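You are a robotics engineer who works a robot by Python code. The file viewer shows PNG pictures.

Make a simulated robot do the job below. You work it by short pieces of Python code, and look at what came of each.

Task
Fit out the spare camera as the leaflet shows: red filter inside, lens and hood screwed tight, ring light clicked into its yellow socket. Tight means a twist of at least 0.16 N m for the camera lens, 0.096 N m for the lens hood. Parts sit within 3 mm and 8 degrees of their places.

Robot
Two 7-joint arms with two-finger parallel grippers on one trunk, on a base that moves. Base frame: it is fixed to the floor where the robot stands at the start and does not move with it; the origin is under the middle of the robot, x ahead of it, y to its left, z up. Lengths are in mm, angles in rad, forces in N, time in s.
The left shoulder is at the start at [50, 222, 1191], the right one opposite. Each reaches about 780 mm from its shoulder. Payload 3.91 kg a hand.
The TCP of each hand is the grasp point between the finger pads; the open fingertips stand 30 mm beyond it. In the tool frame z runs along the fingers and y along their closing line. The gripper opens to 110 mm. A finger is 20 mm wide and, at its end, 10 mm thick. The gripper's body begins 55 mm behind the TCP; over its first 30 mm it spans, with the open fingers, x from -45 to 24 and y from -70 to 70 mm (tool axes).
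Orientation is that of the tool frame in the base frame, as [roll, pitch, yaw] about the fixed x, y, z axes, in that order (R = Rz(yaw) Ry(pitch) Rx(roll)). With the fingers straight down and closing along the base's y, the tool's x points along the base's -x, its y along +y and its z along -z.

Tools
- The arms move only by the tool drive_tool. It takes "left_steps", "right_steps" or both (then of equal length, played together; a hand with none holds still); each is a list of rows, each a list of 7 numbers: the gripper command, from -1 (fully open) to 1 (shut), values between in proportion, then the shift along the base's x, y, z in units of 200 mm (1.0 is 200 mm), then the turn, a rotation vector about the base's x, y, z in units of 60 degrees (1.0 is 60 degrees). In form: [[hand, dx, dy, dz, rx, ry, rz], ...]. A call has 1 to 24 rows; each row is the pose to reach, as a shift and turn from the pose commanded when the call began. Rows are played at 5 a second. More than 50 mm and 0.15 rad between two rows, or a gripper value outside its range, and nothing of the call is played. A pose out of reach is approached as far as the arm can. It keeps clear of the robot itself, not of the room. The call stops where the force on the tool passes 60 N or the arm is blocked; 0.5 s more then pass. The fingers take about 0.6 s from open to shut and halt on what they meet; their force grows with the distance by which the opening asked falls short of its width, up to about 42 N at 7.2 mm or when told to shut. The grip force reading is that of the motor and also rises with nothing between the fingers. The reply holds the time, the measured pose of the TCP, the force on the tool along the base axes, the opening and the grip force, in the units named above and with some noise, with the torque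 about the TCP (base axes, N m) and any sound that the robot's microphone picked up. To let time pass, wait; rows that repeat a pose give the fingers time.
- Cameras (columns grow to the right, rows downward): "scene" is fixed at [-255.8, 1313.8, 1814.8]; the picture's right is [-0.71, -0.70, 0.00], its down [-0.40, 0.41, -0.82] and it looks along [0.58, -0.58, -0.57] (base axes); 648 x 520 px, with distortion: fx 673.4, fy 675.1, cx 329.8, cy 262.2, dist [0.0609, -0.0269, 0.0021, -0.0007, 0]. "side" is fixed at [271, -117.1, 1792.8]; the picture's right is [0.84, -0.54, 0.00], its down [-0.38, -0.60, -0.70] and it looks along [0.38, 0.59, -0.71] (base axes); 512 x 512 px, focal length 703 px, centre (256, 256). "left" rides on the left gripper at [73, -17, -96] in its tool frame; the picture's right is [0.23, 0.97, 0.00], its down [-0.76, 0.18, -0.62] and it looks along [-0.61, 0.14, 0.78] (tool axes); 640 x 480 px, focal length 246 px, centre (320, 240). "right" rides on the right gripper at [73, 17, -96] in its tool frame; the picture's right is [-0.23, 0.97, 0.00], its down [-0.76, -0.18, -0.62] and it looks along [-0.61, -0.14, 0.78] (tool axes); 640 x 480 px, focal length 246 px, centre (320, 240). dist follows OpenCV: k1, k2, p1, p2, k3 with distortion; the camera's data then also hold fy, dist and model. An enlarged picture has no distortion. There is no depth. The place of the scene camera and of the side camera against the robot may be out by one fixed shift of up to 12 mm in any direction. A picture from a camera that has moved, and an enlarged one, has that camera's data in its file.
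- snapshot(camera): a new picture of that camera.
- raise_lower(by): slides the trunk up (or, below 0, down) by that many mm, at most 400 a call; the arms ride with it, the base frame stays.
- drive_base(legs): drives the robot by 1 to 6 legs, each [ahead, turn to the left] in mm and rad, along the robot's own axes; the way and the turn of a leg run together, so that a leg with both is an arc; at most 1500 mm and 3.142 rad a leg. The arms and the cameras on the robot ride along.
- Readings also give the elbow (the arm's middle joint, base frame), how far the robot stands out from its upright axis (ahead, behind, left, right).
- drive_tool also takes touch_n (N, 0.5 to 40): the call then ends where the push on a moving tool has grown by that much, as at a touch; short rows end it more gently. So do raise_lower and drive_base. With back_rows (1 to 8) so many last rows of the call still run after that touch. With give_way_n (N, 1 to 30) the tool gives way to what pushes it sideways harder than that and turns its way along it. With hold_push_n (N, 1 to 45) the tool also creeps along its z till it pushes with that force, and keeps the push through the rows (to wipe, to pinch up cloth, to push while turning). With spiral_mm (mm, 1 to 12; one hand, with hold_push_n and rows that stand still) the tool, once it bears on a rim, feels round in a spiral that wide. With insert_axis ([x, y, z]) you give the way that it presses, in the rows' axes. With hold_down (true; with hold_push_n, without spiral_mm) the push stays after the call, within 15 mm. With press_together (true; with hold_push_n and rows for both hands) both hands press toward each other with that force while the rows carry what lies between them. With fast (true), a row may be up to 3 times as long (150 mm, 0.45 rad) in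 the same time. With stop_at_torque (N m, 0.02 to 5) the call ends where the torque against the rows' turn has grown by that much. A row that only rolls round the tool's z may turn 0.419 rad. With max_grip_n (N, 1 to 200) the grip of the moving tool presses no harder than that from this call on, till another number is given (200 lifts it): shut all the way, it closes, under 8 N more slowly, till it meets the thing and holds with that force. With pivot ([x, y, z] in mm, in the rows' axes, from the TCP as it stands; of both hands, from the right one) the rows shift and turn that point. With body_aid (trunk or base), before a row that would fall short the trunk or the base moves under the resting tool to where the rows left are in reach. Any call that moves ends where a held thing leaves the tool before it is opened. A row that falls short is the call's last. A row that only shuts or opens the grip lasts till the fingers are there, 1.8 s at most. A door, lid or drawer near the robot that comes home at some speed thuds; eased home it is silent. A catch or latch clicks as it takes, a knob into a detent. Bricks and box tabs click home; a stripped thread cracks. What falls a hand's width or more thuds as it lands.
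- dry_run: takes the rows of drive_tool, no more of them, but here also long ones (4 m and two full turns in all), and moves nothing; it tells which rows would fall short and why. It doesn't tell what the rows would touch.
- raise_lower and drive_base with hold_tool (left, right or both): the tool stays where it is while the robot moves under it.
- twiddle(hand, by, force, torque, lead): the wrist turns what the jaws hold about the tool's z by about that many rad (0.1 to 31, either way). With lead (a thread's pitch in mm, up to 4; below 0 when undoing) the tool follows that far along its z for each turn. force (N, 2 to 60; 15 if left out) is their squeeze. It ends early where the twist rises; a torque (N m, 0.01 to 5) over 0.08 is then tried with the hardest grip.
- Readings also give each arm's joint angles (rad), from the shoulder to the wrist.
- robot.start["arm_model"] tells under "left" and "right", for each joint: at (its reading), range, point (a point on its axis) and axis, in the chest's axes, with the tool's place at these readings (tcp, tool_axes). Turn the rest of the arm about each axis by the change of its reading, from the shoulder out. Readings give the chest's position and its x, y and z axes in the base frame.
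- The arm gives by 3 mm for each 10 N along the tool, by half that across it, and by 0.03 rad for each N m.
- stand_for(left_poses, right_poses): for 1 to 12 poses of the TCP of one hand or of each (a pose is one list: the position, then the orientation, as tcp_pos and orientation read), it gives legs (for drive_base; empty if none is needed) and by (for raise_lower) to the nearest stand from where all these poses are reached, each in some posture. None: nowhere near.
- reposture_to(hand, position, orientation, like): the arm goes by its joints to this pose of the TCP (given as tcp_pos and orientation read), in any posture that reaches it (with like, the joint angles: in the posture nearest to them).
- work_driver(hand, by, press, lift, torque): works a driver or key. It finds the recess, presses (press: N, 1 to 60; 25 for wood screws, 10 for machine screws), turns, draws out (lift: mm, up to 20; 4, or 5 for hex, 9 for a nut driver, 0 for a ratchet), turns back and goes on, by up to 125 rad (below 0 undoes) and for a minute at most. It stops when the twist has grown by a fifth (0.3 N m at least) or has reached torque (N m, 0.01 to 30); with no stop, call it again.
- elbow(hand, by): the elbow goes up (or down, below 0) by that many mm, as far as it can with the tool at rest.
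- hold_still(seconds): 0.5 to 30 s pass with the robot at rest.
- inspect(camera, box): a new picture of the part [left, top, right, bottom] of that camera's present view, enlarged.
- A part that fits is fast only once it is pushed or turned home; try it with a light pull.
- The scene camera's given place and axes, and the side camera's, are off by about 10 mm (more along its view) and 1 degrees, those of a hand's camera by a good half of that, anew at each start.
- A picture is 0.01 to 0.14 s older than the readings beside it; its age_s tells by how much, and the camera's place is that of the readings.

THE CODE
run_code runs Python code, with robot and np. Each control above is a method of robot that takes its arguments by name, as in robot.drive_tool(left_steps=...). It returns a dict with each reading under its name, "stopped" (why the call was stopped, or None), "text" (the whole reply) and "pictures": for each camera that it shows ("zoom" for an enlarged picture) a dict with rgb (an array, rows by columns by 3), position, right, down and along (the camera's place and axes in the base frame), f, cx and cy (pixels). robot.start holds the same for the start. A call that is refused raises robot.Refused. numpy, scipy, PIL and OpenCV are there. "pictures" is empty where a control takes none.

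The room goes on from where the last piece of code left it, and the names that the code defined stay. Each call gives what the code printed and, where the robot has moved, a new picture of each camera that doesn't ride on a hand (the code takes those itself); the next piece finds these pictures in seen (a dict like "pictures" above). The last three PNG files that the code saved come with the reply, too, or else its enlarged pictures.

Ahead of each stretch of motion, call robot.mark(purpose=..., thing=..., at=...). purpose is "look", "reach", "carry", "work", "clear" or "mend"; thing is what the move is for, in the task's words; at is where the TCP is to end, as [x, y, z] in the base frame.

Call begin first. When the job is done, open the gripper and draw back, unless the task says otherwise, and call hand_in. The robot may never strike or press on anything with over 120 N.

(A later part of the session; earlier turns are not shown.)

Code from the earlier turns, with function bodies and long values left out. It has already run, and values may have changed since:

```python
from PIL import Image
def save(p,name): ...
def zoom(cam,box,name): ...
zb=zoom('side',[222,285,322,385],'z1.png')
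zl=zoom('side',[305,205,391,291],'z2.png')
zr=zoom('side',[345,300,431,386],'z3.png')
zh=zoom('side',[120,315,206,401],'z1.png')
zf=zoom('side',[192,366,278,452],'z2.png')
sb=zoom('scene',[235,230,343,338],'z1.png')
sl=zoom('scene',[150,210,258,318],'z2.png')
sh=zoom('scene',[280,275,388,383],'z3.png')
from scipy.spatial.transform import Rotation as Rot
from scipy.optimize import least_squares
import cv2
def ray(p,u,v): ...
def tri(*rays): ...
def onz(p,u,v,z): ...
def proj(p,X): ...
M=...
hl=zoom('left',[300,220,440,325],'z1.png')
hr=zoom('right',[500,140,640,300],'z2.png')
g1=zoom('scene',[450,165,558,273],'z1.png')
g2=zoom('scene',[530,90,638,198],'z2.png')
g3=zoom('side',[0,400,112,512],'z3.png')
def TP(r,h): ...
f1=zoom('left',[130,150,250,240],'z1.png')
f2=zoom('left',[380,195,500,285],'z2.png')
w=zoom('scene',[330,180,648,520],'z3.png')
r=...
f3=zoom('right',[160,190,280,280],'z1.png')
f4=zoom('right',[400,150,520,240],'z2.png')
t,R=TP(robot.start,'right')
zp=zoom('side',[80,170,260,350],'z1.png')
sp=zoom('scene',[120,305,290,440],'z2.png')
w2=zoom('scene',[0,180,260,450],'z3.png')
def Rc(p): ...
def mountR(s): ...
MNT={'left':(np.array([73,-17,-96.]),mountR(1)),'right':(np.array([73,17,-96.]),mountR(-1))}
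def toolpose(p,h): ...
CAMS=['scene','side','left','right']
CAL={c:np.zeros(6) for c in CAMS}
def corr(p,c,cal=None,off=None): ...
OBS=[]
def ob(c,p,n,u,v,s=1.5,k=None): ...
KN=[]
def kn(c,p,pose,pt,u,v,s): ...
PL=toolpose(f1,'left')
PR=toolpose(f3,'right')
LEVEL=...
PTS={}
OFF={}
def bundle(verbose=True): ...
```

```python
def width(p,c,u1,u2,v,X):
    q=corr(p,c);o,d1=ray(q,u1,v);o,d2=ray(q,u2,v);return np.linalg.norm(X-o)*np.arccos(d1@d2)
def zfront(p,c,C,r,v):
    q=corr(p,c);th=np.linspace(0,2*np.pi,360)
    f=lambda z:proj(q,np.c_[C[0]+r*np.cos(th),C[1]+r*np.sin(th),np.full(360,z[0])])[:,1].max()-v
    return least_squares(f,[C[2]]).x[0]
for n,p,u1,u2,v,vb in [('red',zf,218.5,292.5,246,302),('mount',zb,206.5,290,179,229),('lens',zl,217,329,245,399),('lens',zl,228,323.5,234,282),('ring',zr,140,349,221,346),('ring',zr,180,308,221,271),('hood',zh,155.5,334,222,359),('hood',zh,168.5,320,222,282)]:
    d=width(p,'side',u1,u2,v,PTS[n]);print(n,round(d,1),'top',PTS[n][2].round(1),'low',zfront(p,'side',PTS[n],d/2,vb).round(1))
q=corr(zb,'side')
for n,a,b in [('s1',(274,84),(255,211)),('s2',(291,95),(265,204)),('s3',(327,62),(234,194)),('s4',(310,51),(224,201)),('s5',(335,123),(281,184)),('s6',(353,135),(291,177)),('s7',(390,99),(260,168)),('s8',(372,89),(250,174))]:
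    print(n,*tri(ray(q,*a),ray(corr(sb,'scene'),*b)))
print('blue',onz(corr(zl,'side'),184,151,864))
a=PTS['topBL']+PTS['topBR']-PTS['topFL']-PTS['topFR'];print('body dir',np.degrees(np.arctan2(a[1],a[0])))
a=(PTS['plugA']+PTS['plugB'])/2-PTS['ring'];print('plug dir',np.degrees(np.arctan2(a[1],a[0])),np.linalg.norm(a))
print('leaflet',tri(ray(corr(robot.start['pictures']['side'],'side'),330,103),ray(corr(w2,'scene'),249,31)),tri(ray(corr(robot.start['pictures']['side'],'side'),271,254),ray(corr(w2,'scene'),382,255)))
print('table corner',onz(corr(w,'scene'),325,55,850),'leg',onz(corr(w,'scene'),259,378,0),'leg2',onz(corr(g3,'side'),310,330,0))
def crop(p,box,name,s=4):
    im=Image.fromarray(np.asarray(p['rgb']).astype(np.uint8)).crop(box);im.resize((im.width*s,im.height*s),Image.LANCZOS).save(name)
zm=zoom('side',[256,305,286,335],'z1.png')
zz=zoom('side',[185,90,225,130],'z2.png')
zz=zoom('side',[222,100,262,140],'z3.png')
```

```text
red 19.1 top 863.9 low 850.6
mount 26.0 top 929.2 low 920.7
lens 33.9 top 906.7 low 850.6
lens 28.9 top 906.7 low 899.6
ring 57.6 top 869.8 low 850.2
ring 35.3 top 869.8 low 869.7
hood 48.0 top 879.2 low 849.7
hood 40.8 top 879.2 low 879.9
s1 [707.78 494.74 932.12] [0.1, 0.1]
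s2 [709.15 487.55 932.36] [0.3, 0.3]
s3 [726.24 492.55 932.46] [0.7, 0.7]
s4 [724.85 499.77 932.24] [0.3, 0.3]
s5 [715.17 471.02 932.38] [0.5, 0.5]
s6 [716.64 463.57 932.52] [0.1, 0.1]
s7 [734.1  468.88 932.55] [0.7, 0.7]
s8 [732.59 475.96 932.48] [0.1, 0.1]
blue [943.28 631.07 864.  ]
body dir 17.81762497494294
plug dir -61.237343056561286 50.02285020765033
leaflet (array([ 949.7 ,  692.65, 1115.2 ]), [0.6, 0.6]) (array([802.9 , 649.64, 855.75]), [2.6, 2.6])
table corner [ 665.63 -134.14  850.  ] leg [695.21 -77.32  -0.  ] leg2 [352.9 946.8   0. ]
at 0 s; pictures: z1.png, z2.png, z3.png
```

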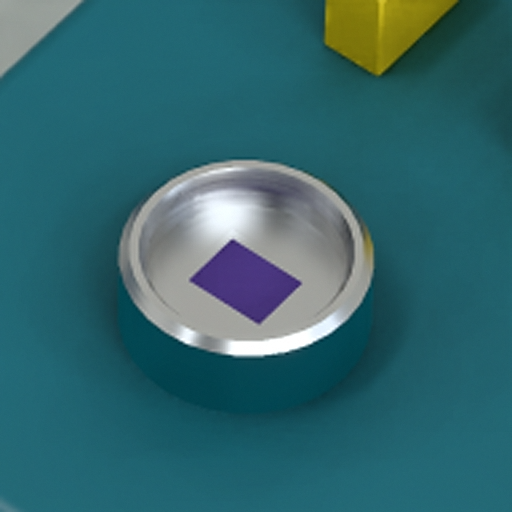

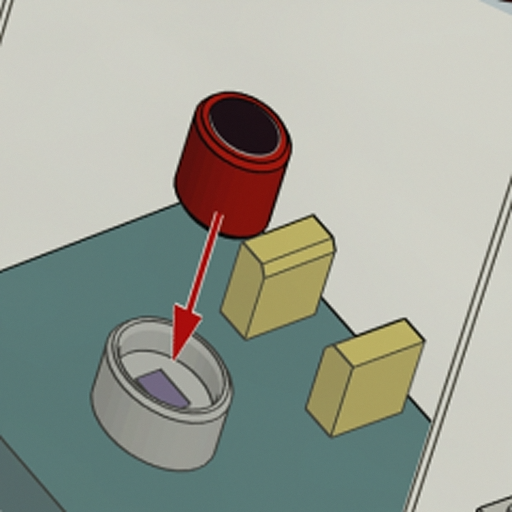

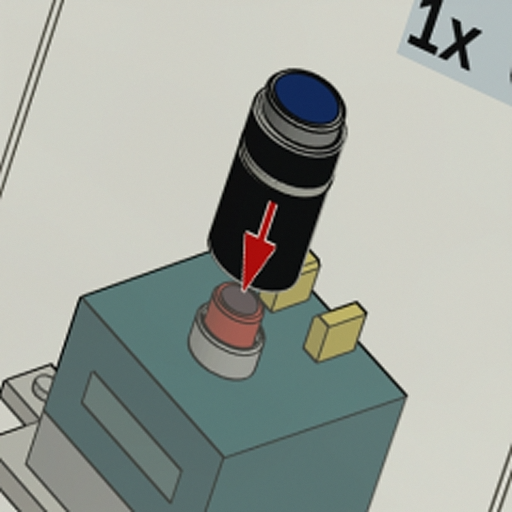

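```python
def Rd(yawdeg): return (Rot.from_euler('z',yawdeg,degrees=True)*Rot.from_matrix(np.diag([-1.,1,-1]))).as_matrix()
def pose(p,y): return [float(v) for v in p]+[float(v) for v in Rot.from_matrix(Rd(y)).as_euler('xyz')]
P=[pose([569.5,399,887],18),pose([680,468.5,961],18),pose([914,553,910],18),pose([914,553,1010],18),pose([851,374,884],-61),pose([680,468.5,1040],18),pose([518,541,890],18),pose([518,541,1030],18)]
for kw in ({'left_poses':P},{'right_poses':P},{'left_poses':P[:6]},{'left_poses':P[:2]}):
    try:
        r=robot.stand_for(**kw);print(list(kw),r['text'])
    except Exception as e: print(e)
q=corr(w,'scene')
for n,uv,y in [('knee',(472,447),90),('kneefront',(444,440),70),('hip',(625,343),110),('pelvis front',(596,268),80),('wheel',(610,500),0)]:
    o,d=ray(q,*uv);print(n,o+d*(y-o[1])/d[1])
print('wheel in right cam',onz(corr(robot.start['pictures']['right'],'right'),260,37,100),onz(corr(robot.start['pictures']['right'],'right'),360,5,200),onz(corr(robot.start['pictures']['left'],'left'),272,8,200))
```

```text
['left_poses'] legs: [[0.0, 0.464], [335.4, 0.0], [0.0, -1.511]]
by: 0.0
['right_poses'] legs: [[0.0, 0.464], [335.4, 0.0], [0.0, 1.107]]
by: 0.0
['left_poses'] legs: [[0.0, 0.785], [424.3, 0.0], [0.0, -1.047]]
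by: 0.0
['left_poses'] legs: [[0.0, 0.321], [237.2, 0.0], [0.0, -0.321]]
by: 0.0
knee [134.1   90.   395.42]
kneefront [190.36  70.   347.39]
hip [-32.46 110.   777.88]
pelvis front [ 41.97  80.   849.76]
wheel [-74.03   0.   366.63]
wheel in right cam [ 137.55 -198.3   100.  ] [142.4  168.14 200.  ] [141.76 114.34 200.  ]
at 0 s; pictures: scene, side
```

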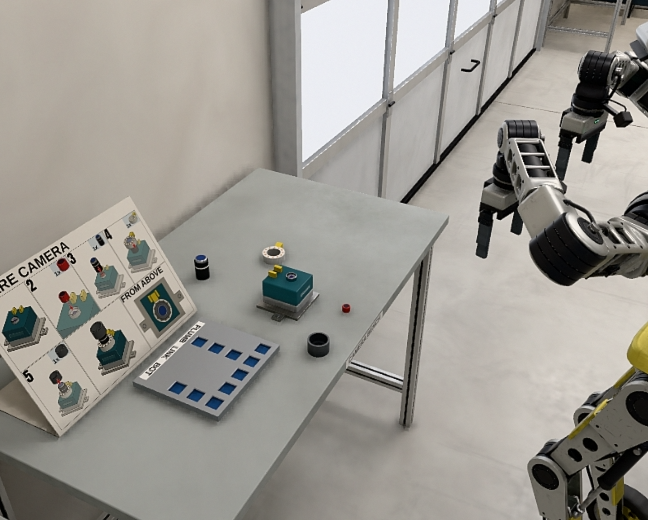

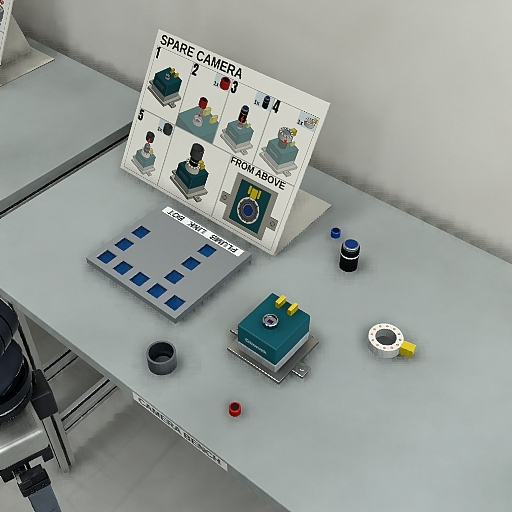

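```python
def legs_end(legs):
    x=y=h=0
    for d,t in legs:
        for i in range(200):
            h+=t/400;x+=d/200*np.cos(h);y+=d/200*np.sin(h);h+=t/400
    return x,y,h
SEQ=[([569.5,399,980],130),([569.5,399,887],130),([569.5,399,990],130),([680,468.5,990],130),([680,468.5,961],130),([680,468.5,1000],130),([914,553,980],130),([914,553,905],130),([914,553,1010],130),([680,468.5,1020],130),([680,468.5,975],130),([680,468.5,1040],130),([851,374,980],119),([851,374,884],119),([851,374,1030],119),([680,468.5,1040],198),([680,468.5,954],198),([680,468.5,1040],198),([518,541,1000],160),([518,541,890],160),([518,541,1030],160),([680,468.5,1030],160)]
def test(stand):
    x,y,h=stand;Rz=Rot.from_euler('z',-h).as_matrix();t0=np.array([266.3,303.2,1158.7]);rows=[]
    for p,yw in SEQ:
        q=Rz@(np.array(p)-[x,y,0]);rows.append([-1,*((q-t0)/200),0,0,(yw-np.degrees(h))/60])
    r=robot.dry_run(left_steps=[[float(v) for v in r] for r in rows]);return r
for st in [(396,25,-0.25),(380,60,-0.35),(350,60,-0.52),(300,150,-1.047),(420,40,0),(400,0,-0.15)]:
    sh_=np.array(st[:2])+Rot.from_euler('z',st[2]).as_matrix()[:2,:2]@[50,222]
    try: r=test(st);print(st,sh_,r['text'][:900],list(r))
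    except Exception as e: print(st,e)
```

```text
(396, 25, -0.25) [499.37 227.73] left hand would fall short: row 1, 2, 3, 4, 21, 22 (row 1: joint 4, 6 at its end (1 is at the shoulder); short by 192.0 mm and 1.71 rad; another posture of the arm reaches the last pose; with body_aid the robot looks for a place from which the rows are in reach) ['stopped', 'text', 'left hand would fall short', 'pictures']
(380, 60, -0.35) [503.09 251.4 ] left hand would fall short: row 1, 2, 3, 4, 21, 22 (row 1: joint 4, 6 at its end (1 is at the shoulder); short by 204.0 mm and 1.868 rad; another posture of the arm reaches the last pose; with body_aid the robot looks for a place from which the rows are in reach) ['stopped', 'text', 'left hand would fall short', 'pictures']
(350, 60, -0.52) [503.7  227.81] left hand would fall short: row 1, 2, 3, 4, 12, 16, 18, 19, 21, 22 (row 1: joint 4, 6 at its end (1 is at the shoulder); short by 236.0 mm and 2.042 rad; another posture of the arm reaches the last pose; with body_aid the robot looks for a place from which the rows are in reach) ['stopped', 'text', 'left hand would fall short', 'pictures']
(300, 150, -1.047) [517.24 217.74] left hand would fall short: row 1, 2, 3, 4, 5, 6, 7, 8, 9, 10, 11, 12, 13, 16, 18, 19, 20, 21, 22 (row 1: joint 4, 6 at its end (1 is at the shoulder); short by 323.0 mm and 2.723 rad; another posture of the arm reaches the last pose; with body_aid the robot looks for a place from which the rows are in reach) ['stopped', 'text', 'left hand would fall short', 'pictures']
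(420, 40, 0) [470. 262.] left hand would fall short: row 1, 2, 3, 4 (row 1: joint 4 at its end (1 is at the shoulder); short by 134.0 mm and 1.361 rad; another posture of the arm reaches the last pose; with body_aid the robot looks for a place from which the rows are in reach) ['stopped', 'text', 'left hand would fall short', 'pictures']
(400, 0, -0.15) [482.61 212.04] left hand would fall short: row 1, 2, 3, 8, 19, 21, 22 (row 1: joint 4, 6 at its end (1 is at the shoulder); short by 161.0 mm and 1.466 rad; another posture of the arm reaches the last pose; with body_aid the robot looks for a place from which the rows are in reach) ['stopped', 'text', 'left hand would fall short', 'pictures']
at 0 s; pictures: scene, side
```

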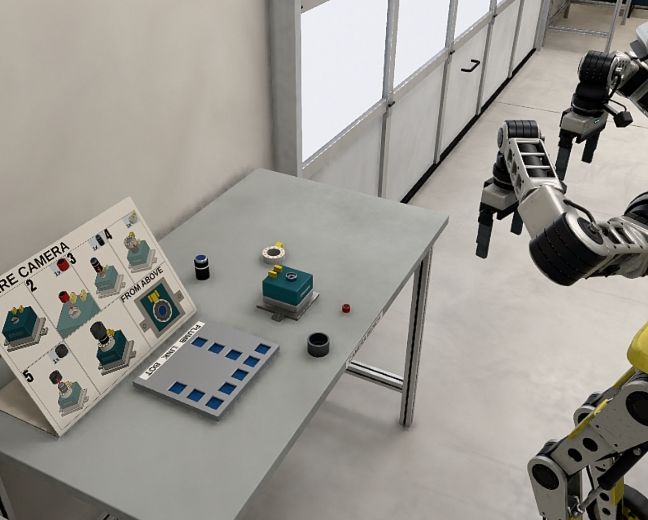

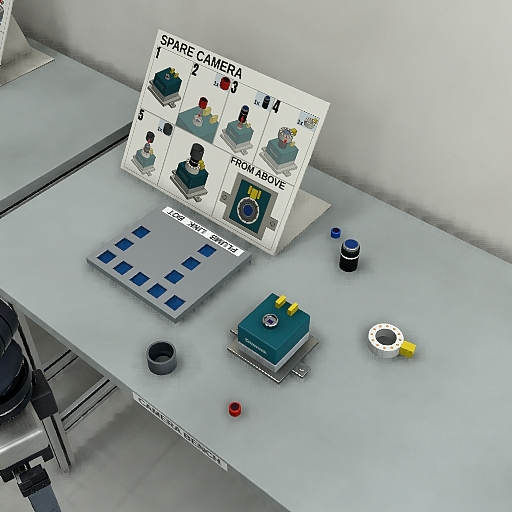

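```python
S1=legs_end([[295,0.16]]);S2=legs_end([[295,0.16],[130,-0.16]]);print(S1,S2)
ALL=list(SEQ)
SEQ=ALL[:6];print(test(S1)['text'])
SEQ=[([750,460,1020],125)]+ALL[6:];print(test(S2)['text'])
SEQ=ALL
LAST=robot.start
def cur(h='left'):
    t,R=TP(LAST,h);p=robot.snapshot(camera=h)['pictures'][h];t2,R2=toolpose(p,h)
    return (t+t2)/2,Rot.from_matrix([R,R2]).mean().as_matrix()
def gcmd(gap): return 1-2*gap/110
def yawof(R): return np.degrees(np.arctan2(-R[1,0],-R[0,0]))%360
def rep(r,full=False):
    global LAST;LAST=r
    t,R=TP(r,'left')
    if full: print('\n'.join(l for l in r['text'].split('\n') if not l.startswith(('right','chest axes','stands','trunk'))))
    else: print('t',r['t'],'tcp',t,'yaw %.1f'%yawof(R),'z',R[:,2].round(4).tolist(),'F',r['left_wrist_force'],'T',r['left_wrist_torque'],'gap',r['left_finger_gap'],'gf',r['left_grasp_force'],'stop',r['stopped'],{k:v for k,v in r.items() if k not in robot.start})
def path_rows(wps,yaw,g0,g1,vmax=40,wmax=0.135,gspan=(0,0.8),nmin=2,start=None,Rt=None,wspan=(0,1)):
    t0,R0=start or cur();P=np.array([t0]+[np.array(w,float) for w in wps])
    for _ in range(4):
        if len(P)<3: break
        Q=[P[0]]
        for i in range(1,len(P)-1):
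            for nb in (P[i-1],P[i+1]):
                d=nb-P[i];L=np.linalg.norm(d);Q.append(P[i]+d*min(0.3,25/max(L,1e-6)))
        P=np.array(Q+[P[-1]])
    s=np.r_[0,np.cumsum(np.linalg.norm(np.diff(P,axis=0),axis=1))]
    rv=Rot.from_matrix((Rt if Rt is not None else Rd(yaw))@R0.T).as_rotvec() if (yaw is not None or Rt is not None) else np.zeros(3)
    for n in range(nmin,25):
        v=np.minimum(1,np.minimum(np.arange(1,n+1),np.arange(n,0,-1))/3.);u=np.cumsum(v)/v.sum()
        uw=np.clip((u-wspan[0])/(wspan[1]-wspan[0]),0,1)
        if np.diff(np.r_[0,u]).max()*s[-1]<=vmax and np.diff(np.r_[0,uw]).max()*np.linalg.norm(rv)<=wmax: break
    rows=[]
    for i in range(n):
        p=np.array([np.interp(u[i]*s[-1],s,P[:,k]) for k in range(3)])
        a=np.clip(((i+1)/n-gspan[0])/(gspan[1]-gspan[0]),0,1)
        rows.append([float(x) for x in (g0+(g1-g0)*a,*((p-t0)/200),*(rv*uw[i]/(np.pi/3)))])
    return rows
def mark(p,th,at): robot.mark(purpose=p,thing=th,at=[float(x) for x in at])
def snap(c,name=None):
    p=robot.snapshot(camera=c)['pictures'][c]
    if name: save(p,name)
    return p
def zoomat(c,X,wd,name=None):
    p=snap(c);u,v=proj(corr(p,c),X);H,W=p['rgb'].shape[:2];ht=wd*H/W
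    l=int(round(np.clip(u-wd/2,0,W-wd)));t=int(round(np.clip(v-ht/2,0,H-ht)))
    z=robot.inspect(camera=c,box=[l,t,l+wd,int(round(t+ht))])['pictures']['zoom']
    if name: save(z,name)
    return z
print(cur())
```

```text
(np.float64(293.7429512781613), np.float64(23.549696904179676), 0.16000000000000048) (np.float64(423.18899760413063), np.float64(33.92752943822495), 1.485356976305141e-17)
every row is in reach
every row is in reach
(array([ 265.51,  302.84, 1159.31]), array([[-1., -0.,  0.],
       [-0.,  1., -0.],
       [-0., -0., -1.]]))
at 0 s; pictures: scene, side
```

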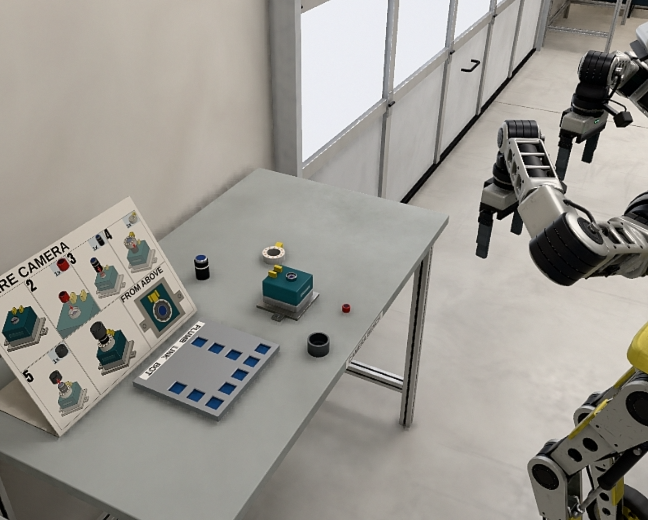

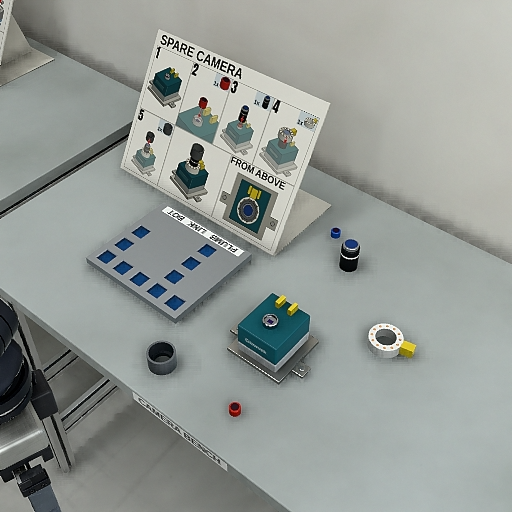

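```python
mark('reach','red filter',[508,365,1159])
r=robot.drive_base(legs=[[295,0.16]]);rep(r,True)
L1=snap('left','z1.png');R1=snap('right','z2.png')
print(toolpose(L1,'left')[0])
```

```text
t: 2.3
left_tcp_pos: [509.5, 363.1, 1160.2]
left_orientation: [-3.141, 0.001, -2.988]
left_wrist_force: [-0.1, 0.7, -0.1]
left_wrist_torque: [0.02, 0.03, 0.02]
left_finger_gap: 110.1
left_grasp_force: 0.1
left_joint angles: [0.082, 1.923, 0.422, 2.286, -0.97, 1.693, -2.327]
left_elbow: [272.5, 526.6, 1301.7]
robot x, y, heading: [294.6, 22.5, 0.15]
chest position: [293.3, 22.8, 1190.5]
[ 509.27  362.31 1158.36]
at 2 s; pictures: scene, side, z1.png, z2.png
```

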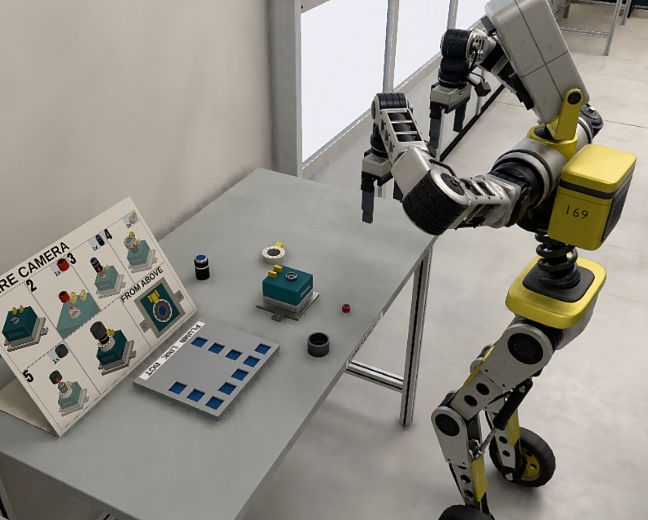

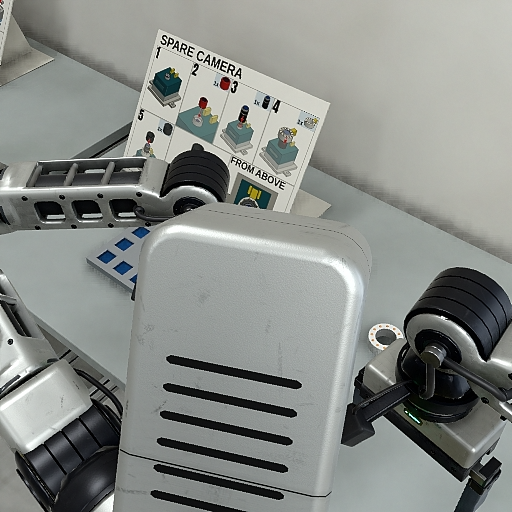

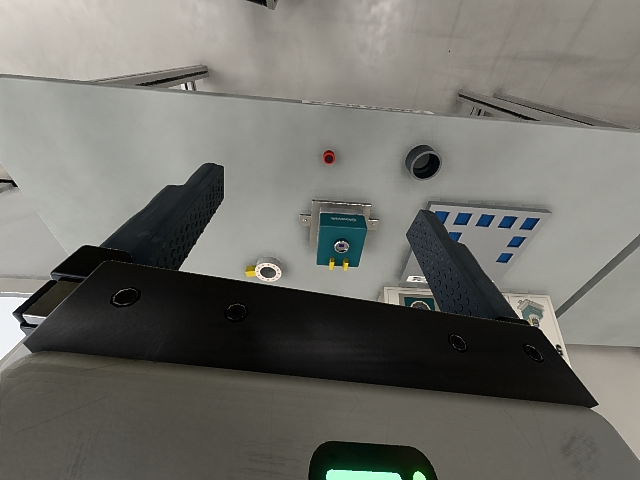

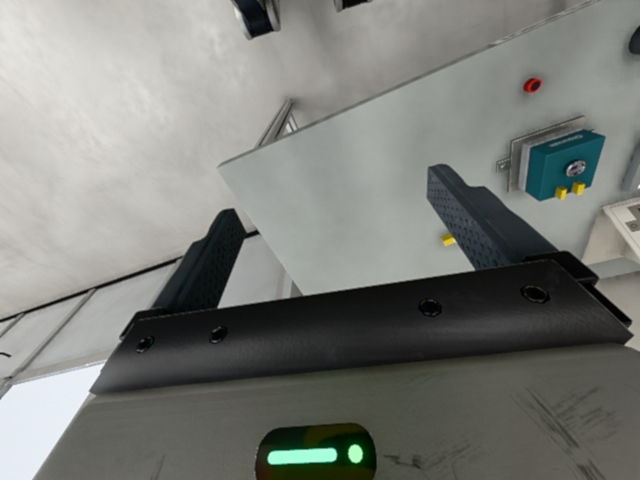

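```python
a1=zoom('left',[285,195,391,275],'z1.png')
a2=zoom('left',[315,115,447,214],'z2.png')
a3=zoom('left',[215,225,321,305],'z3.png')
for p in (a1,a2,a3):
    q=corr(p,'left');print({n:proj(q,X).round(1).tolist() for n,X in PTS.items() if (proj(q,X)>0).all() and (proj(q,X)<[640,480]).all()})
```

```text
{'mount': [341.6, 313.2], 'plateFL': [522.1, 60.8], 'plateFR': [165.2, 36.4], 'sensor': [340.2, 303.7], 'topBL': [439.8, 433.8], 'topBR': [191.6, 419.7], 'topFL': [495.2, 201.1], 'topFR': [212.9, 183.3]}
{'hood': [541.5, 245.7], 'plateFL': [274.8, 437.1], 'ppFR': [566.2, 432.0], 'red': [66.9, 210.5]}
{'plugA': [193.7, 309.9], 'plugB': [181.1, 281.1], 'ring': [319.8, 285.0], 'topBR': [611.6, 239.7], 'topFR': [632.9, 3.3]}
at 2 s; pictures: z1.png, z2.png, z3.png
```

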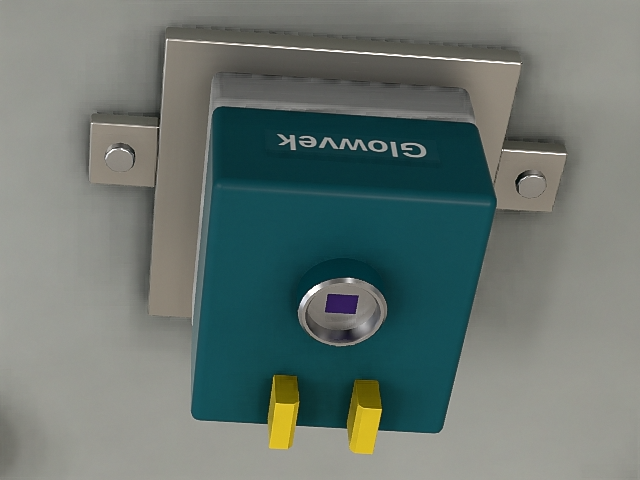

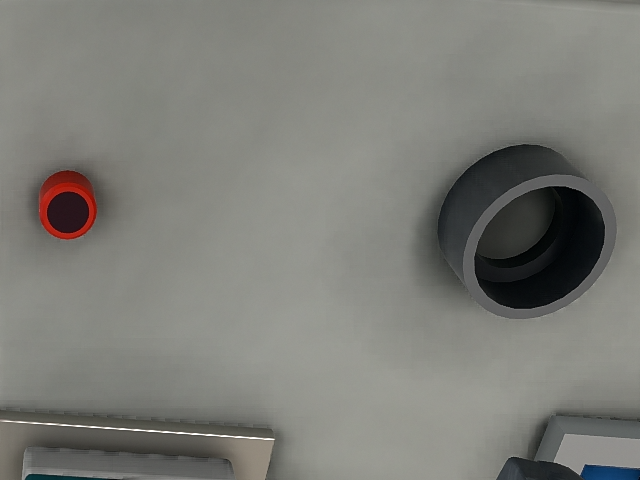

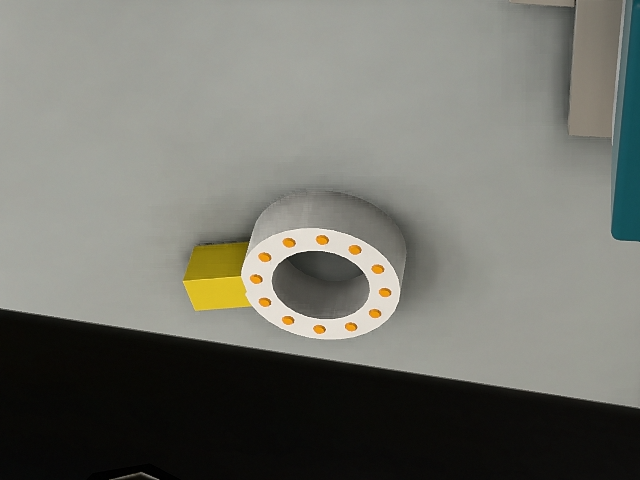

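```python
a4=zoom('right',[465,70,640,205],'z1.png')
a5=zoom('left',[420,185,560,290],'z2.png')
PL1=cur()
a6=zoomat('scene',PL1[0],130,'z3.png')
for p,c in ((a4,'right'),(a5,'left')):
    q=corr(p,c);print({n:proj(q,X).round(1).tolist() for n,X in PTS.items() if (proj(q,X)>0).all() and (proj(q,X)<[640,480]).all()})
print([proj(corr(a6,'scene'),PL1[0]+PL1[1]@np.array([x,-55,30])) for x in(-10,10)])
```

```text
{'mount': [412.3, 351.2], 'plateFL': [445.5, 162.5], 'plateFR': [185.6, 253.3], 'red': [265.7, 55.2], 'sensor': [404.3, 347.6], 'topBL': [464.6, 415.3], 'topBR': [280.2, 468.8], 'topFL': [519.2, 234.5], 'topFR': [307.2, 304.1], 'w3': [629.9, 420.8]}
{'ppFL': [617.8, 125.0], 'ppFR': [53.9, 87.2], 'w1': [326.5, 459.6], 'w2': [343.5, 435.1]}
[array([369.91, 265.49]), array([409.96, 279.02])]
at 2 s; pictures: z1.png, z2.png, z3.png
```

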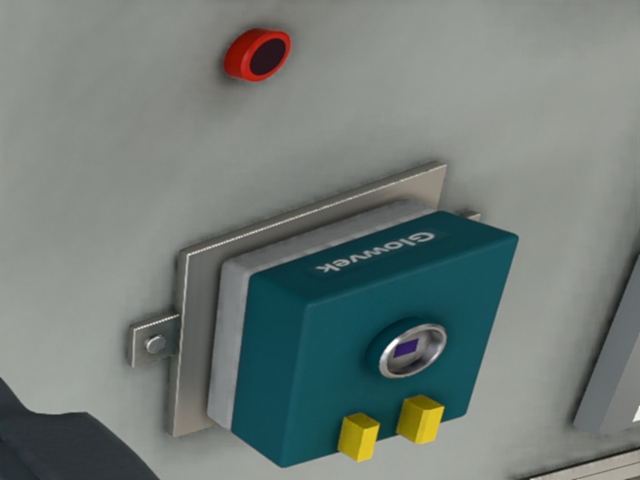

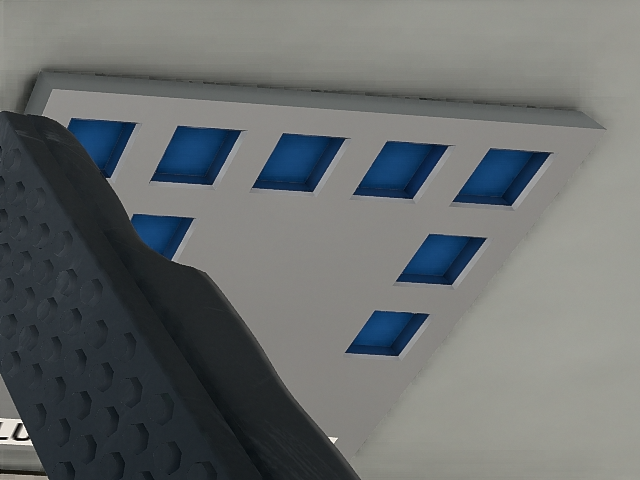

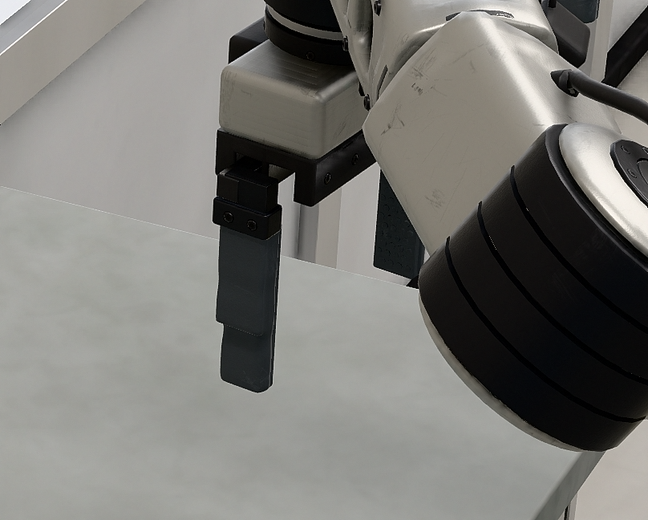

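```python
for n,u,v,s in [('mount',342.3,312,1),('sensor',342,304,1),('plateFL',521,63,1.5),('plateFR',166,39,1.5),('topBL',442,434,3),('topBR',191,419,3),('s5',298.5,402,1.5),('s6',275,403,1.5),('s7',269,448,1.5),('s8',292,447,1.5),('s1',382,409,1.5),('s2',358,407,1.5),('s4',373,454,1.5),('s3',350,452,1.5)]: ob('left',a1,n,u,v,s,'L1')
for n,a,b in [('s1',(274,84),(255,211)),('s2',(291,95),(265,204)),('s3',(327,62),(234,194)),('s4',(310,51),(224,201)),('s5',(335,123),(281,184)),('s6',(353,135),(291,177)),('s7',(390,99),(260,168)),('s8',(372,89),(250,174))]:
    ob('side',zb,n,*a,2.5);ob('scene',sb,n,*b,2.5)
ob('left',a2,'red',68,212.5,1,'L1');ob('left',a2,'hood',540.5,247.5,1.5,'L1');ob('left',a2,'ppFR',565,433,1.5,'L1')
ob('left',a3,'ring',321,284.5,1,'L1');ob('left',a3,'plugA',195,310,1.2,'L1');ob('left',a3,'plugB',182,281,1.2,'L1')
ob('left',a5,'ppFL',607,128,2,'L1')
for n,u,v in [('mount',413,351),('sensor',405.5,348),('red',267,56),('plateFL',447,165),('plateFR',187,255)]: ob('right',a4,n,u,v,1.2,'R1')
kn('scene',a6,PL1,(-10,-55,30),373,266,2.5)
bundle()
red=PTS['red'].copy()
mark('reach','red filter',[red[0],red[1],red[2]+23])
rows=path_rows([[red[0],red[1],990],[red[0],red[1],930]],135,-1,gcmd(42));print(len(rows),robot.dry_run(left_steps=rows)['text'])
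r=robot.drive_tool(left_steps=rows);rep(r,True)
L2=snap('left','z1.png');PL2=cur()
b1=zoomat('left',red+[0,0,20],160,'z2.png')
b2=zoomat('scene',red+[0,0,30],108,'z3.png')
print(PL2[0],proj(corr(b1,'left'),red),[((x,y),proj(corr(b1,'left'),PL2[0]+PL2[1]@np.array([x,y*r['left_finger_gap']/2,30]))) for x in(-10,10) for y in(-1,1)])
```

```text
scene [ -0.7   -1.9  -18.52] [ 0.8   0.72 -0.47] sd [3.81 3.46 3.27] [0.14 0.15 0.1 ]
side [-5.57  1.1  -3.29] [0.31 0.66 0.04] sd [3.72 3.31 2.51] [0.17 0.2  0.12]
left [-2.36  1.52  5.34] [ 0.35  0.13 -0.18] sd [0.45 0.43 0.4 ] [0.15 0.14 0.1 ]
right [-4.53  1.3   2.21] [-0.07 -0.2  -0.15] sd [0.39 0.47 0.43] [0.17 0.12 0.11]
hood [518.12 543.09 878.14] [0.95 1.02 1.25]
lCb [452.91 523.1  823.35] [1.15 1.14 1.41]
lCt [453.95 523.21 844.07] [1.12 1.11 1.35]
lHb [513.22 332.96 823.27] [1.22 1.   1.41]
lHt [514.59 333.43 843.99] [1.19 0.96 1.34]
lens [914.99 554.97 905.1 ] [1.86 1.47 1.75]
mount [680.67 470.15 927.85] [1.08 0.99 1.3 ]
plateFL [621.98 508.62 856.08] [1.09 1.09 1.41]
plateFR [655.14 404.61 856.05] [1.12 0.97 1.4 ]
plugA [882.47 335.78 868.05] [1.87 1.24 1.75]
plugB [868.84 328.27 868.19] [1.82 1.22 1.74]
ppFL [505.91 822.45 864.07] [1.33 1.63 1.48]
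ppFR [575.75 603.4  864.16] [1.12 1.2  1.47]
red [569.8  400.33 862.73] [0.95 0.87 1.27]
ring [851.62 375.97 868.1 ] [1.75 1.21 1.73]
s1 [708.3  496.15 930.58] [1.39 1.18 1.64]
s2 [709.85 488.95 931.01] [1.38 1.16 1.63]
s3 [727.13 494.37 931.59] [1.45 1.2  1.66]
s4 [725.63 501.49 931.2 ] [1.43 1.2  1.64]
s5 [715.38 472.1  930.45] [1.47 1.16 1.72]
s6 [717.22 465.12 931.38] [1.42 1.12 1.64]
s7 [734.93 470.79 931.59] [1.49 1.16 1.68]
s8 [732.99 477.65 930.73] [1.47 1.17 1.67]
sensor [680.87 470.3  923.7 ] [1.09 1.   1.31]
topBL [721.25 524.31 917.89] [1.44 1.34 1.45]
topBR [745.01 449.42 917.86] [1.5  1.23 1.46]
topFL [635.72 496.5  917.93] [1.29 1.28 1.45]
topFR [659.48 422.1  917.9 ] [1.36 1.28 1.45]
w1 [701.86 869.4  864.19] [1.72 1.84 1.53]
w2 [684.8  863.23 864.12] [1.68 1.82 1.52]
w3 [763.38 678.04 864.15] [1.65 1.58 1.51]
w4 [747.27 672.25 864.18] [1.6  1.55 1.51]
{'L0': array([ 0.01, -0.17, -0.18]), 'R0': array([-0.03,  0.23,  0.08]), 'L1': array([-0.03, -0.02,  0.34]), 'R1': array([ 0.08, -0.14, -0.1 ])}
rms 0.3587454855064498 []
19 every row is in reach
t: 6.4
left_tcp_pos: [570.4, 399.2, 929.2]
left_orientation: [3.14, 0.001, -0.788]
left_wrist_force: [-0.5, 0.6, -0.3]
left_wrist_torque: [0.0, 0.01, 0.02]
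left_finger_gap: 43.1
left_grasp_force: 0.1
left_joint angles: [-0.665, 2.107, 0.168, 2.164, -1.496, 0.885, -0.145]
left_elbow: [379.2, 518.2, 1302.1]
left joints allow a turn about the tool's z of: [2.793, -3.316]
robot x, y, heading: [295.1, 22.6, 0.15]
chest position: [293.6, 22.8, 1190.5]
[569.16 399.66 929.51] [320.97 185.82] [((-10, -1), array([167.63, 323.16])), ((-10, 1), array([451.77, 380.13])), ((10, -1), array([188.76, 196.15])), ((10, 1), array([497.  , 263.85]))]
at 7 s; pictures: scene, side, z1.png, z2.png, z3.png
```

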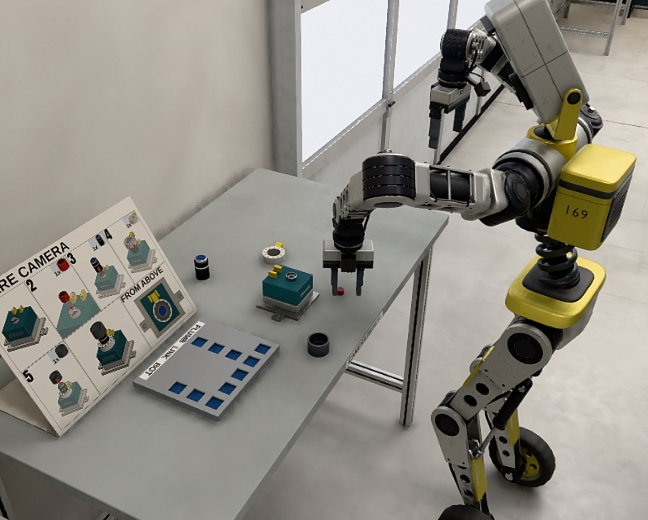

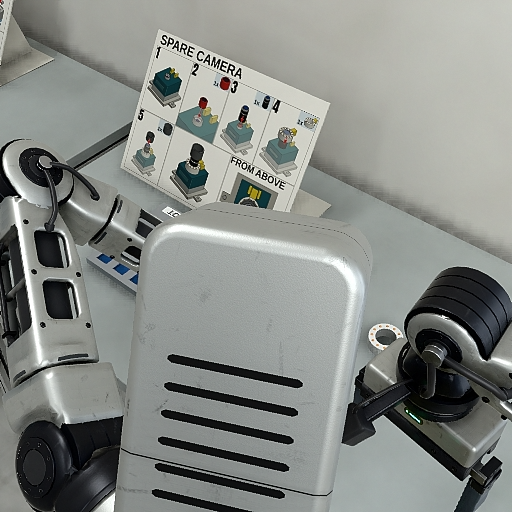

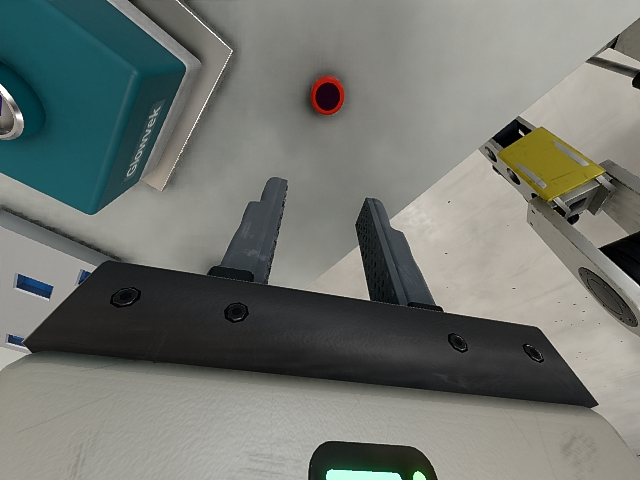

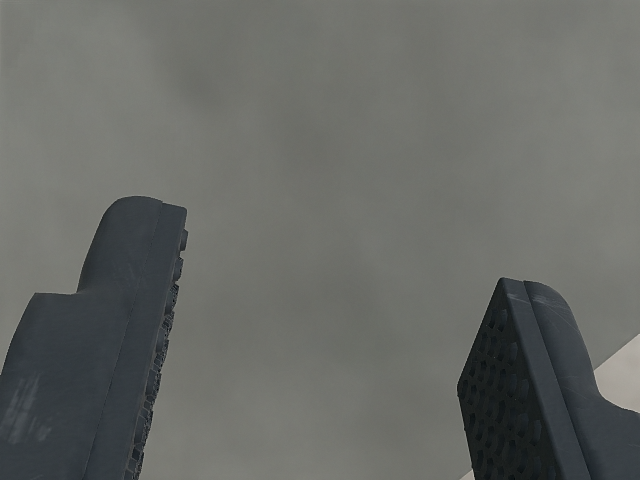

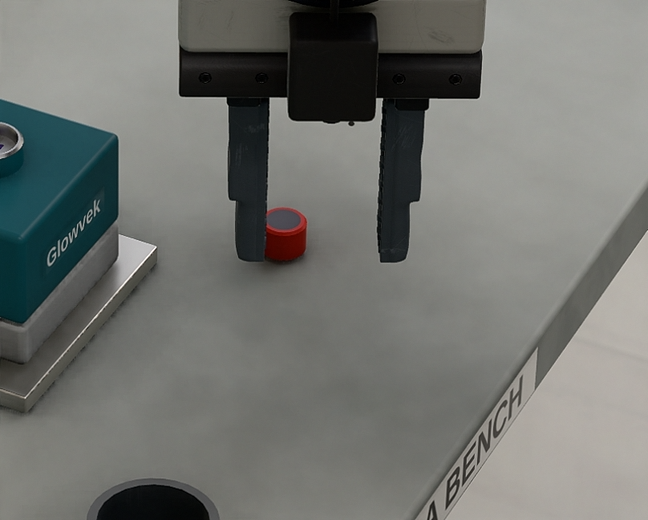

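```python
b3=zoom('left',[275,55,381,135],'z1.png')
b4=zoom('left',[0,20,260,215],'z2.png')
sb2=zoom('scene',[235,230,343,338],'z3.png')
def blob(p,fn,near=None,minA=30):
    m=fn(np.asarray(p['rgb']).astype(float)).astype(np.uint8)
    cs,_=cv2.findContours(m,cv2.RETR_LIST,cv2.CHAIN_APPROX_NONE)
    return [(np.round(np.array(e[0])+0.5,1),np.round(e[1],1),round(e[2])) for e in (cv2.fitEllipse(c) for c in cs if len(c)>10 and cv2.contourArea(c)>minA)]
isred=lambda a:(a[...,0]>100)&(a[...,0]>2*a[...,1])&(a[...,0]>2*a[...,2])
print(blob(b3,isred),blob(b2,isred))
print(tri(ray(corr(L2,'left'),328,96.5),ray(corr(b2,'scene'),285.5,219.5)))
q=corr(b4,'left');print({n:proj(q,X).round(1).tolist() for n,X in PTS.items() if (proj(q,X)>0).all() and (proj(q,X)<[640,480]).all()})
```

```text
[(array([331.7,  62.7]), array([197.3, 219.3]), 5)] [(array([285.1, 221.8]), array([26. , 39.8]), 93)]
(array([611.04, 373.7 , 876.77]), [2.3, 2.3])
{'plateFL': [391.0, 411.8], 'plateFR': [564.5, 56.2], 'topFL': [211.4, 468.5], 'topFR': [323.5, 103.0]}
at 7 s; pictures: z1.png, z2.png, z3.png
```

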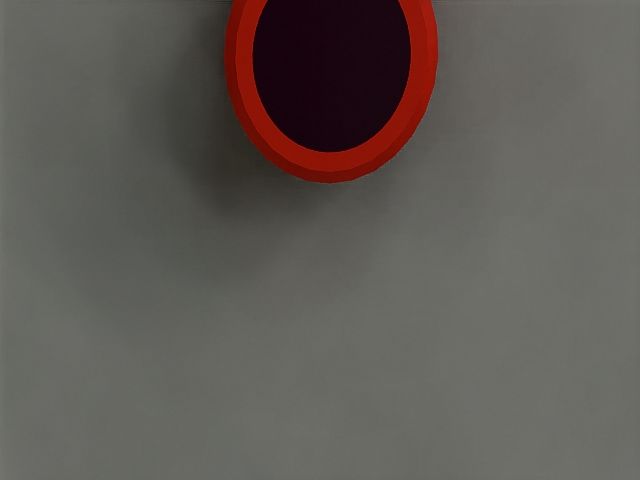

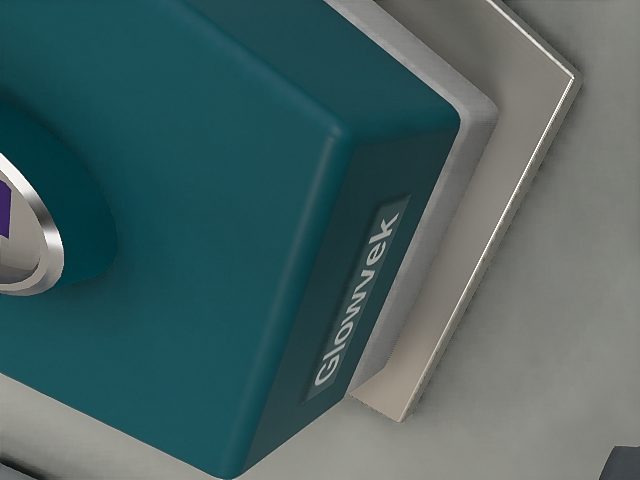

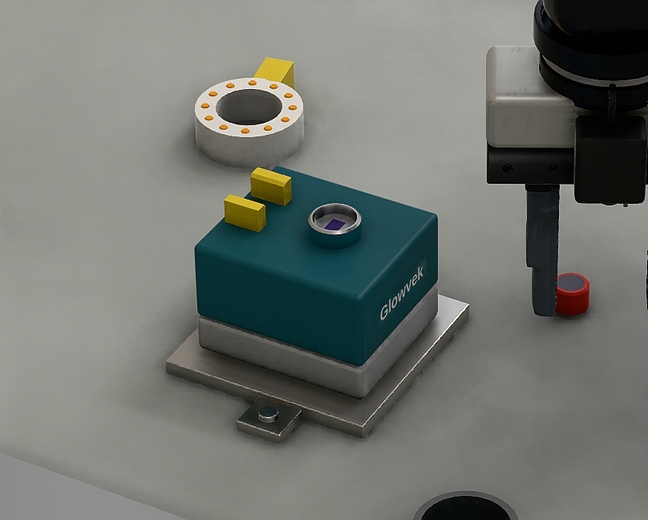

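```python
L2b=snap('left','z1.png')
b3=zoom('left',[277,24,383,104],'z2.png')
b5=zoom('scene',[290,240,398,348],'z3.png')
isglass=lambda a:(a.sum(-1)<110)
print(blob(L2b,isred),blob(b3,isred),blob(b3,isglass),blob(b5,isred))
print(toolpose(L2,'left')[0],toolpose(b1,'left')[0],toolpose(b3,'left')[0],toolpose(b4,'left')[0])
sl2=zoom('scene',[150,210,258,318],'tmp.jpg');sh2=zoom('scene',[280,275,388,383],'tmp.jpg')
dark=lambda a:(a.sum(-1)<150)
print(blob(sl,dark,minA=1500),blob(sl2,dark,minA=1500),sep='\n');print(blob(sh,dark,minA=1500),blob(sh2,dark,minA=1500),sep='\n')
```

```text
[(array([329.9,  64.2]), array([27.2, 33. ]), 3), (array([330.1,  63.5]), array([34.6, 42.7]), 1)] [(array([319.7, 241.3]), array([159. , 194.9]), 3), (array([319.6, 237.7]), array([212. , 261.3]), 3)] [(array([319.7, 241.3]), array([157. , 193.1]), 3)] [(array([307.5, 236.8]), array([19.8, 30.8]), 90)]
[568.04 400.17 929.75] [567.91 400.13 929.83] [567.91 400.13 929.83] [567.91 400.13 929.83]
[(array([110.9, 452.6]), array([135.2, 193.2]), 145), (array([626.2, 383. ]), array([46.6, 86.9]), 169), (array([315.6, 305.2]), array([69.2, 75.4]), 86), (array([310. , 252.7]), array([56. , 66.4]), 85)]
[(array([110.9, 452.6]), array([135.2, 193.3]), 145), (array([626.2, 383.1]), array([46.7, 86.9]), 169), (array([315.7, 305.2]), array([69.2, 75.5]), 86), (array([310. , 252.8]), array([55.9, 66.4]), 85)]
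[(array([527.1, 464.8]), array([  6.7, 524. ]), 109), (array([245.8, 360.5]), array([ 73.2, 110.4]), 97), (array([249. , 309.9]), array([58.7, 90.3]), 90), (array([ 70. , 162.4]), array([ 12.7, 228.7]), 108), (array([112.6,  59.4]), array([154.1, 215.8]), 62)]
[(array([530.1, 465.9]), array([  6.7, 537.2]), 109), (array([247.5, 358.3]), array([ 78.6, 111.9]), 93), (array([249. , 309.8]), array([58.9, 90.7]), 90), (array([ 62.7, 199.5]), array([ 30.5, 134.2]), 106), (array([ 81. , 114.3]), array([110.8, 218.7]), 110), (array([446.8,  40.7]), array([ 33.1, 122.2]), 6), (array([336.7,  56.1]), array([ 54.3, 112.3]), 165), (array([111.7,  67.9]), array([149.1, 217.7]), 76)]
at 7 s; pictures: z1.png, z2.png, z3.png
```

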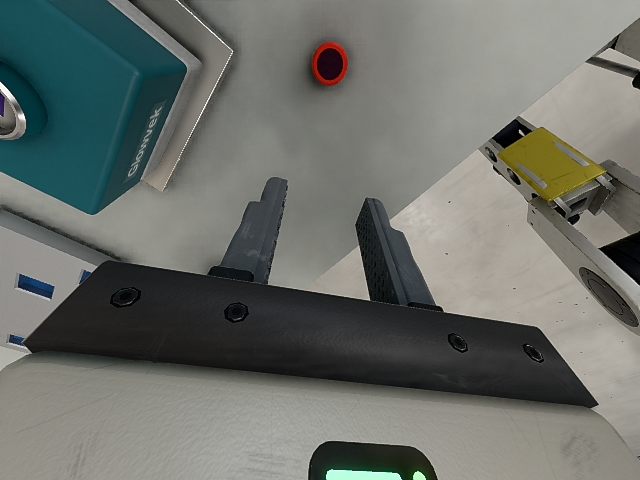

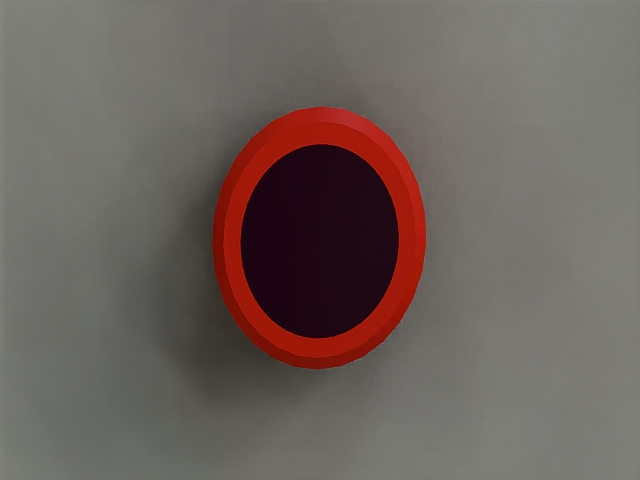

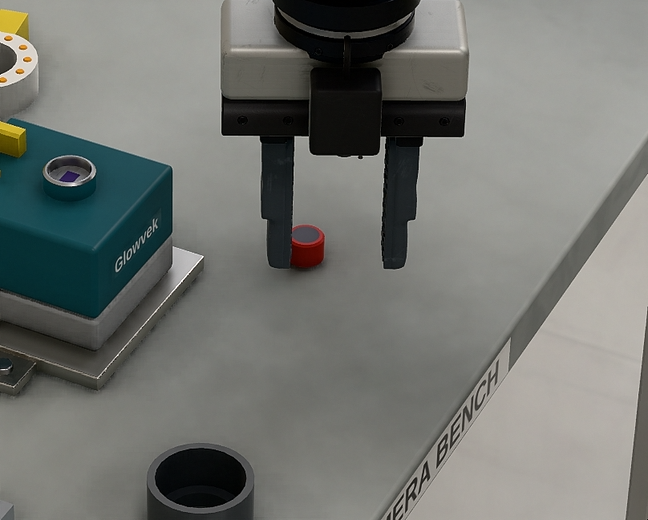

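```python
KN=[k+(None,) for k in KN]
def kn(c,p,pose,pt,u,v,s,k=None): KN.append((c,p,pose[0]+pose[1]@np.array(pt,float),u,v,s,k))
PRI={}
def bundle(show=()):
    names=sorted({o[2] for o in OBS if sum(q[2]==o[2] for q in OBS)>1}); keys=sorted({o[6] for o in OBS if o[6]}|{k[6] for k in KN if k[6]})
    obs=[o for o in OBS if o[2] in names]
    X0=[tri(*[ray(corr(o[1],o[0]),o[3],o[4]) for o in obs if o[2]==n])[0] for n in names]
    x0=np.concatenate([np.concatenate([CAL[c] for c in CAMS]),np.zeros(3*len(keys)),np.ravel(X0)])
    allo=[(o[0],o[1],o[3],o[4],o[5]) for o in obs]+[(k[0],k[1],k[3],k[4],k[5]) for k in KN]
    ci=np.array([CAMS.index(o[0]) for o in allo]);Rs=np.array([Rc(o[1]) for o in allo]);Ps=np.array([o[1]['position'] for o in allo])
    K=np.array([[o[1]['f'],o[1]['cx'],o[1]['cy']] for o in allo]);UV=np.array([o[2:4] for o in allo],float);S=np.array([o[4] for o in allo])
    pi=[names.index(o[2]) for o in obs];ki=[keys.index(o[6]) if o[6] else -1 for o in obs];XK=np.array([k[2] for k in KN]);kk=[keys.index(k[6]) if k[6] else -1 for k in KN]
    mu=np.array([PRI.get(k,np.zeros(3)) for k in keys])
    def res(x):
        c=x[:24].reshape(4,6);of=np.vstack([x[24:24+3*len(keys)].reshape(-1,3),np.zeros(3)]);X=x[24+3*len(keys):].reshape(-1,3)
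        W=np.vstack([X[pi]-of[ki],XK+of[kk]])
        q=np.einsum('nji,nj->ni',Rs,W-Ps)-c[ci,:3]
        q=np.einsum('nji,nj->ni',Rot.from_rotvec(c[:,3:]).as_matrix()[ci],q)
        e=(K[:,1:]+K[:,:1]*q[:,:2]/q[:,2:]-UV)/S[:,None]
        pr=np.concatenate([c[0]/[10,10,15,.014,.014,.014],c[1]/[10,10,15,.014,.014,.014],c[2]/[4,4,6,.008,.008,.008],c[3]/[4,4,6,.008,.008,.008],(of[:-1]-mu).ravel()/0.7])
        lv=[]
        for g in LEVEL:
            z=np.array([X[names.index(n),2] for n in g if n in names]);lv+=list((z-z.mean())/0.2)
        return np.concatenate([e.ravel(),pr,lv])
    s=least_squares(res,x0,x_scale='jac',loss='soft_l1',f_scale=2)
    x=s.x;sd=np.sqrt(np.diag(np.linalg.inv(s.jac.T@s.jac)))
    for i,c in enumerate(CAMS): CAL[c]=x[6*i:6*i+6]
    for i,k in enumerate(keys): OFF[k]=x[24+3*i:27+3*i]
    b=24+3*len(keys)
    for i,n in enumerate(names):
        PTS[n]=x[b+3*i:b+3*i+3]
        if n in show: print(n,PTS[n],sd[b+3*i:b+3*i+3])
    print('left',CAL['left'][:3],np.degrees(CAL['left'][3:]),OFF)
    e=res(x)[:2*len(allo)].reshape(-1,2)
    print('rms',np.sqrt((e**2).mean()),[(allo[i][0],obs[i][2] if i<len(obs) else 'kn',e[i].round(1)) for i in range(len(allo)) if np.abs(e[i]).max()>2])
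PRI['L0']=(np.array([265.9,302.5,1159.8])-PL[0])/2;PRI['L1']=PL1[0]-toolpose(a1,'left')[0];PRI['L2']=PL2[0]-toolpose(b3,'left')[0]
T2=toolpose(b1,'left')
kn('left',b1,T2,(10,-21.55,30),187,208,3);kn('left',b1,T2,(10,21.55,30),500,277,3);kn('left',b1,T2,(-10,21.55,30),457,388,3)
kn('scene',b2,T2,(-10,-21.55,30),264,261.5,1.5,'L2');kn('scene',b2,T2,(-10,21.55,30),380,262,1.5,'L2')
ob('left',b3,'red2',319.7,241.6,1,'L2');ob('scene',b5,'red2',307.5,236.5,1)
ob('left',b4,'plateFR',573,77,1.5,'L2');ob('left',b4,'plateFL',402,421,1.5,'L2')
LEVEL.append(['red','red2'])
bundle(['red','red2','mount','sensor','hood','lens','ring'])
print('tool',T2[0]+OFF['L2'],'table z',zfront(zf,'side',PTS['red'],9.5,302),zfront(zh,'side',PTS['hood'],24,359))
```

```text
hood [516.84 542.45 879.01] [0.69 0.72 0.86]
lens [912.58 554.26 905.55] [1.28 1.1  1.24]
mount [679.12 469.71 928.47] [0.72 0.71 0.88]
red [568.34 399.87 863.93] [0.62 0.59 0.82]
red2 [621.7  363.48 864.06] [0.63 0.6  0.84]
ring [849.41 375.71 868.8 ] [1.2  0.88 1.23]
sensor [679.31 469.86 924.33] [0.73 0.72 0.89]
left [-2.32  1.87  5.19] [ 0.52  0.13 -0.22] {'L0': array([ 0.52, -0.09,  0.56]), 'R0': array([0.21, 0.23, 0.21]), 'L1': array([-0.36,  0.14,  0.8 ]), 'R1': array([-0.28, -0.02, -0.2 ]), 'L2': array([ 1.78, -0.61, -0.21])}
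rms 0.4374837343182777 []
tool [569.69 399.52 929.62] table z 850.7106789715154 849.6521324130505
at 7 s; pictures: none, as the robot has not moved
```

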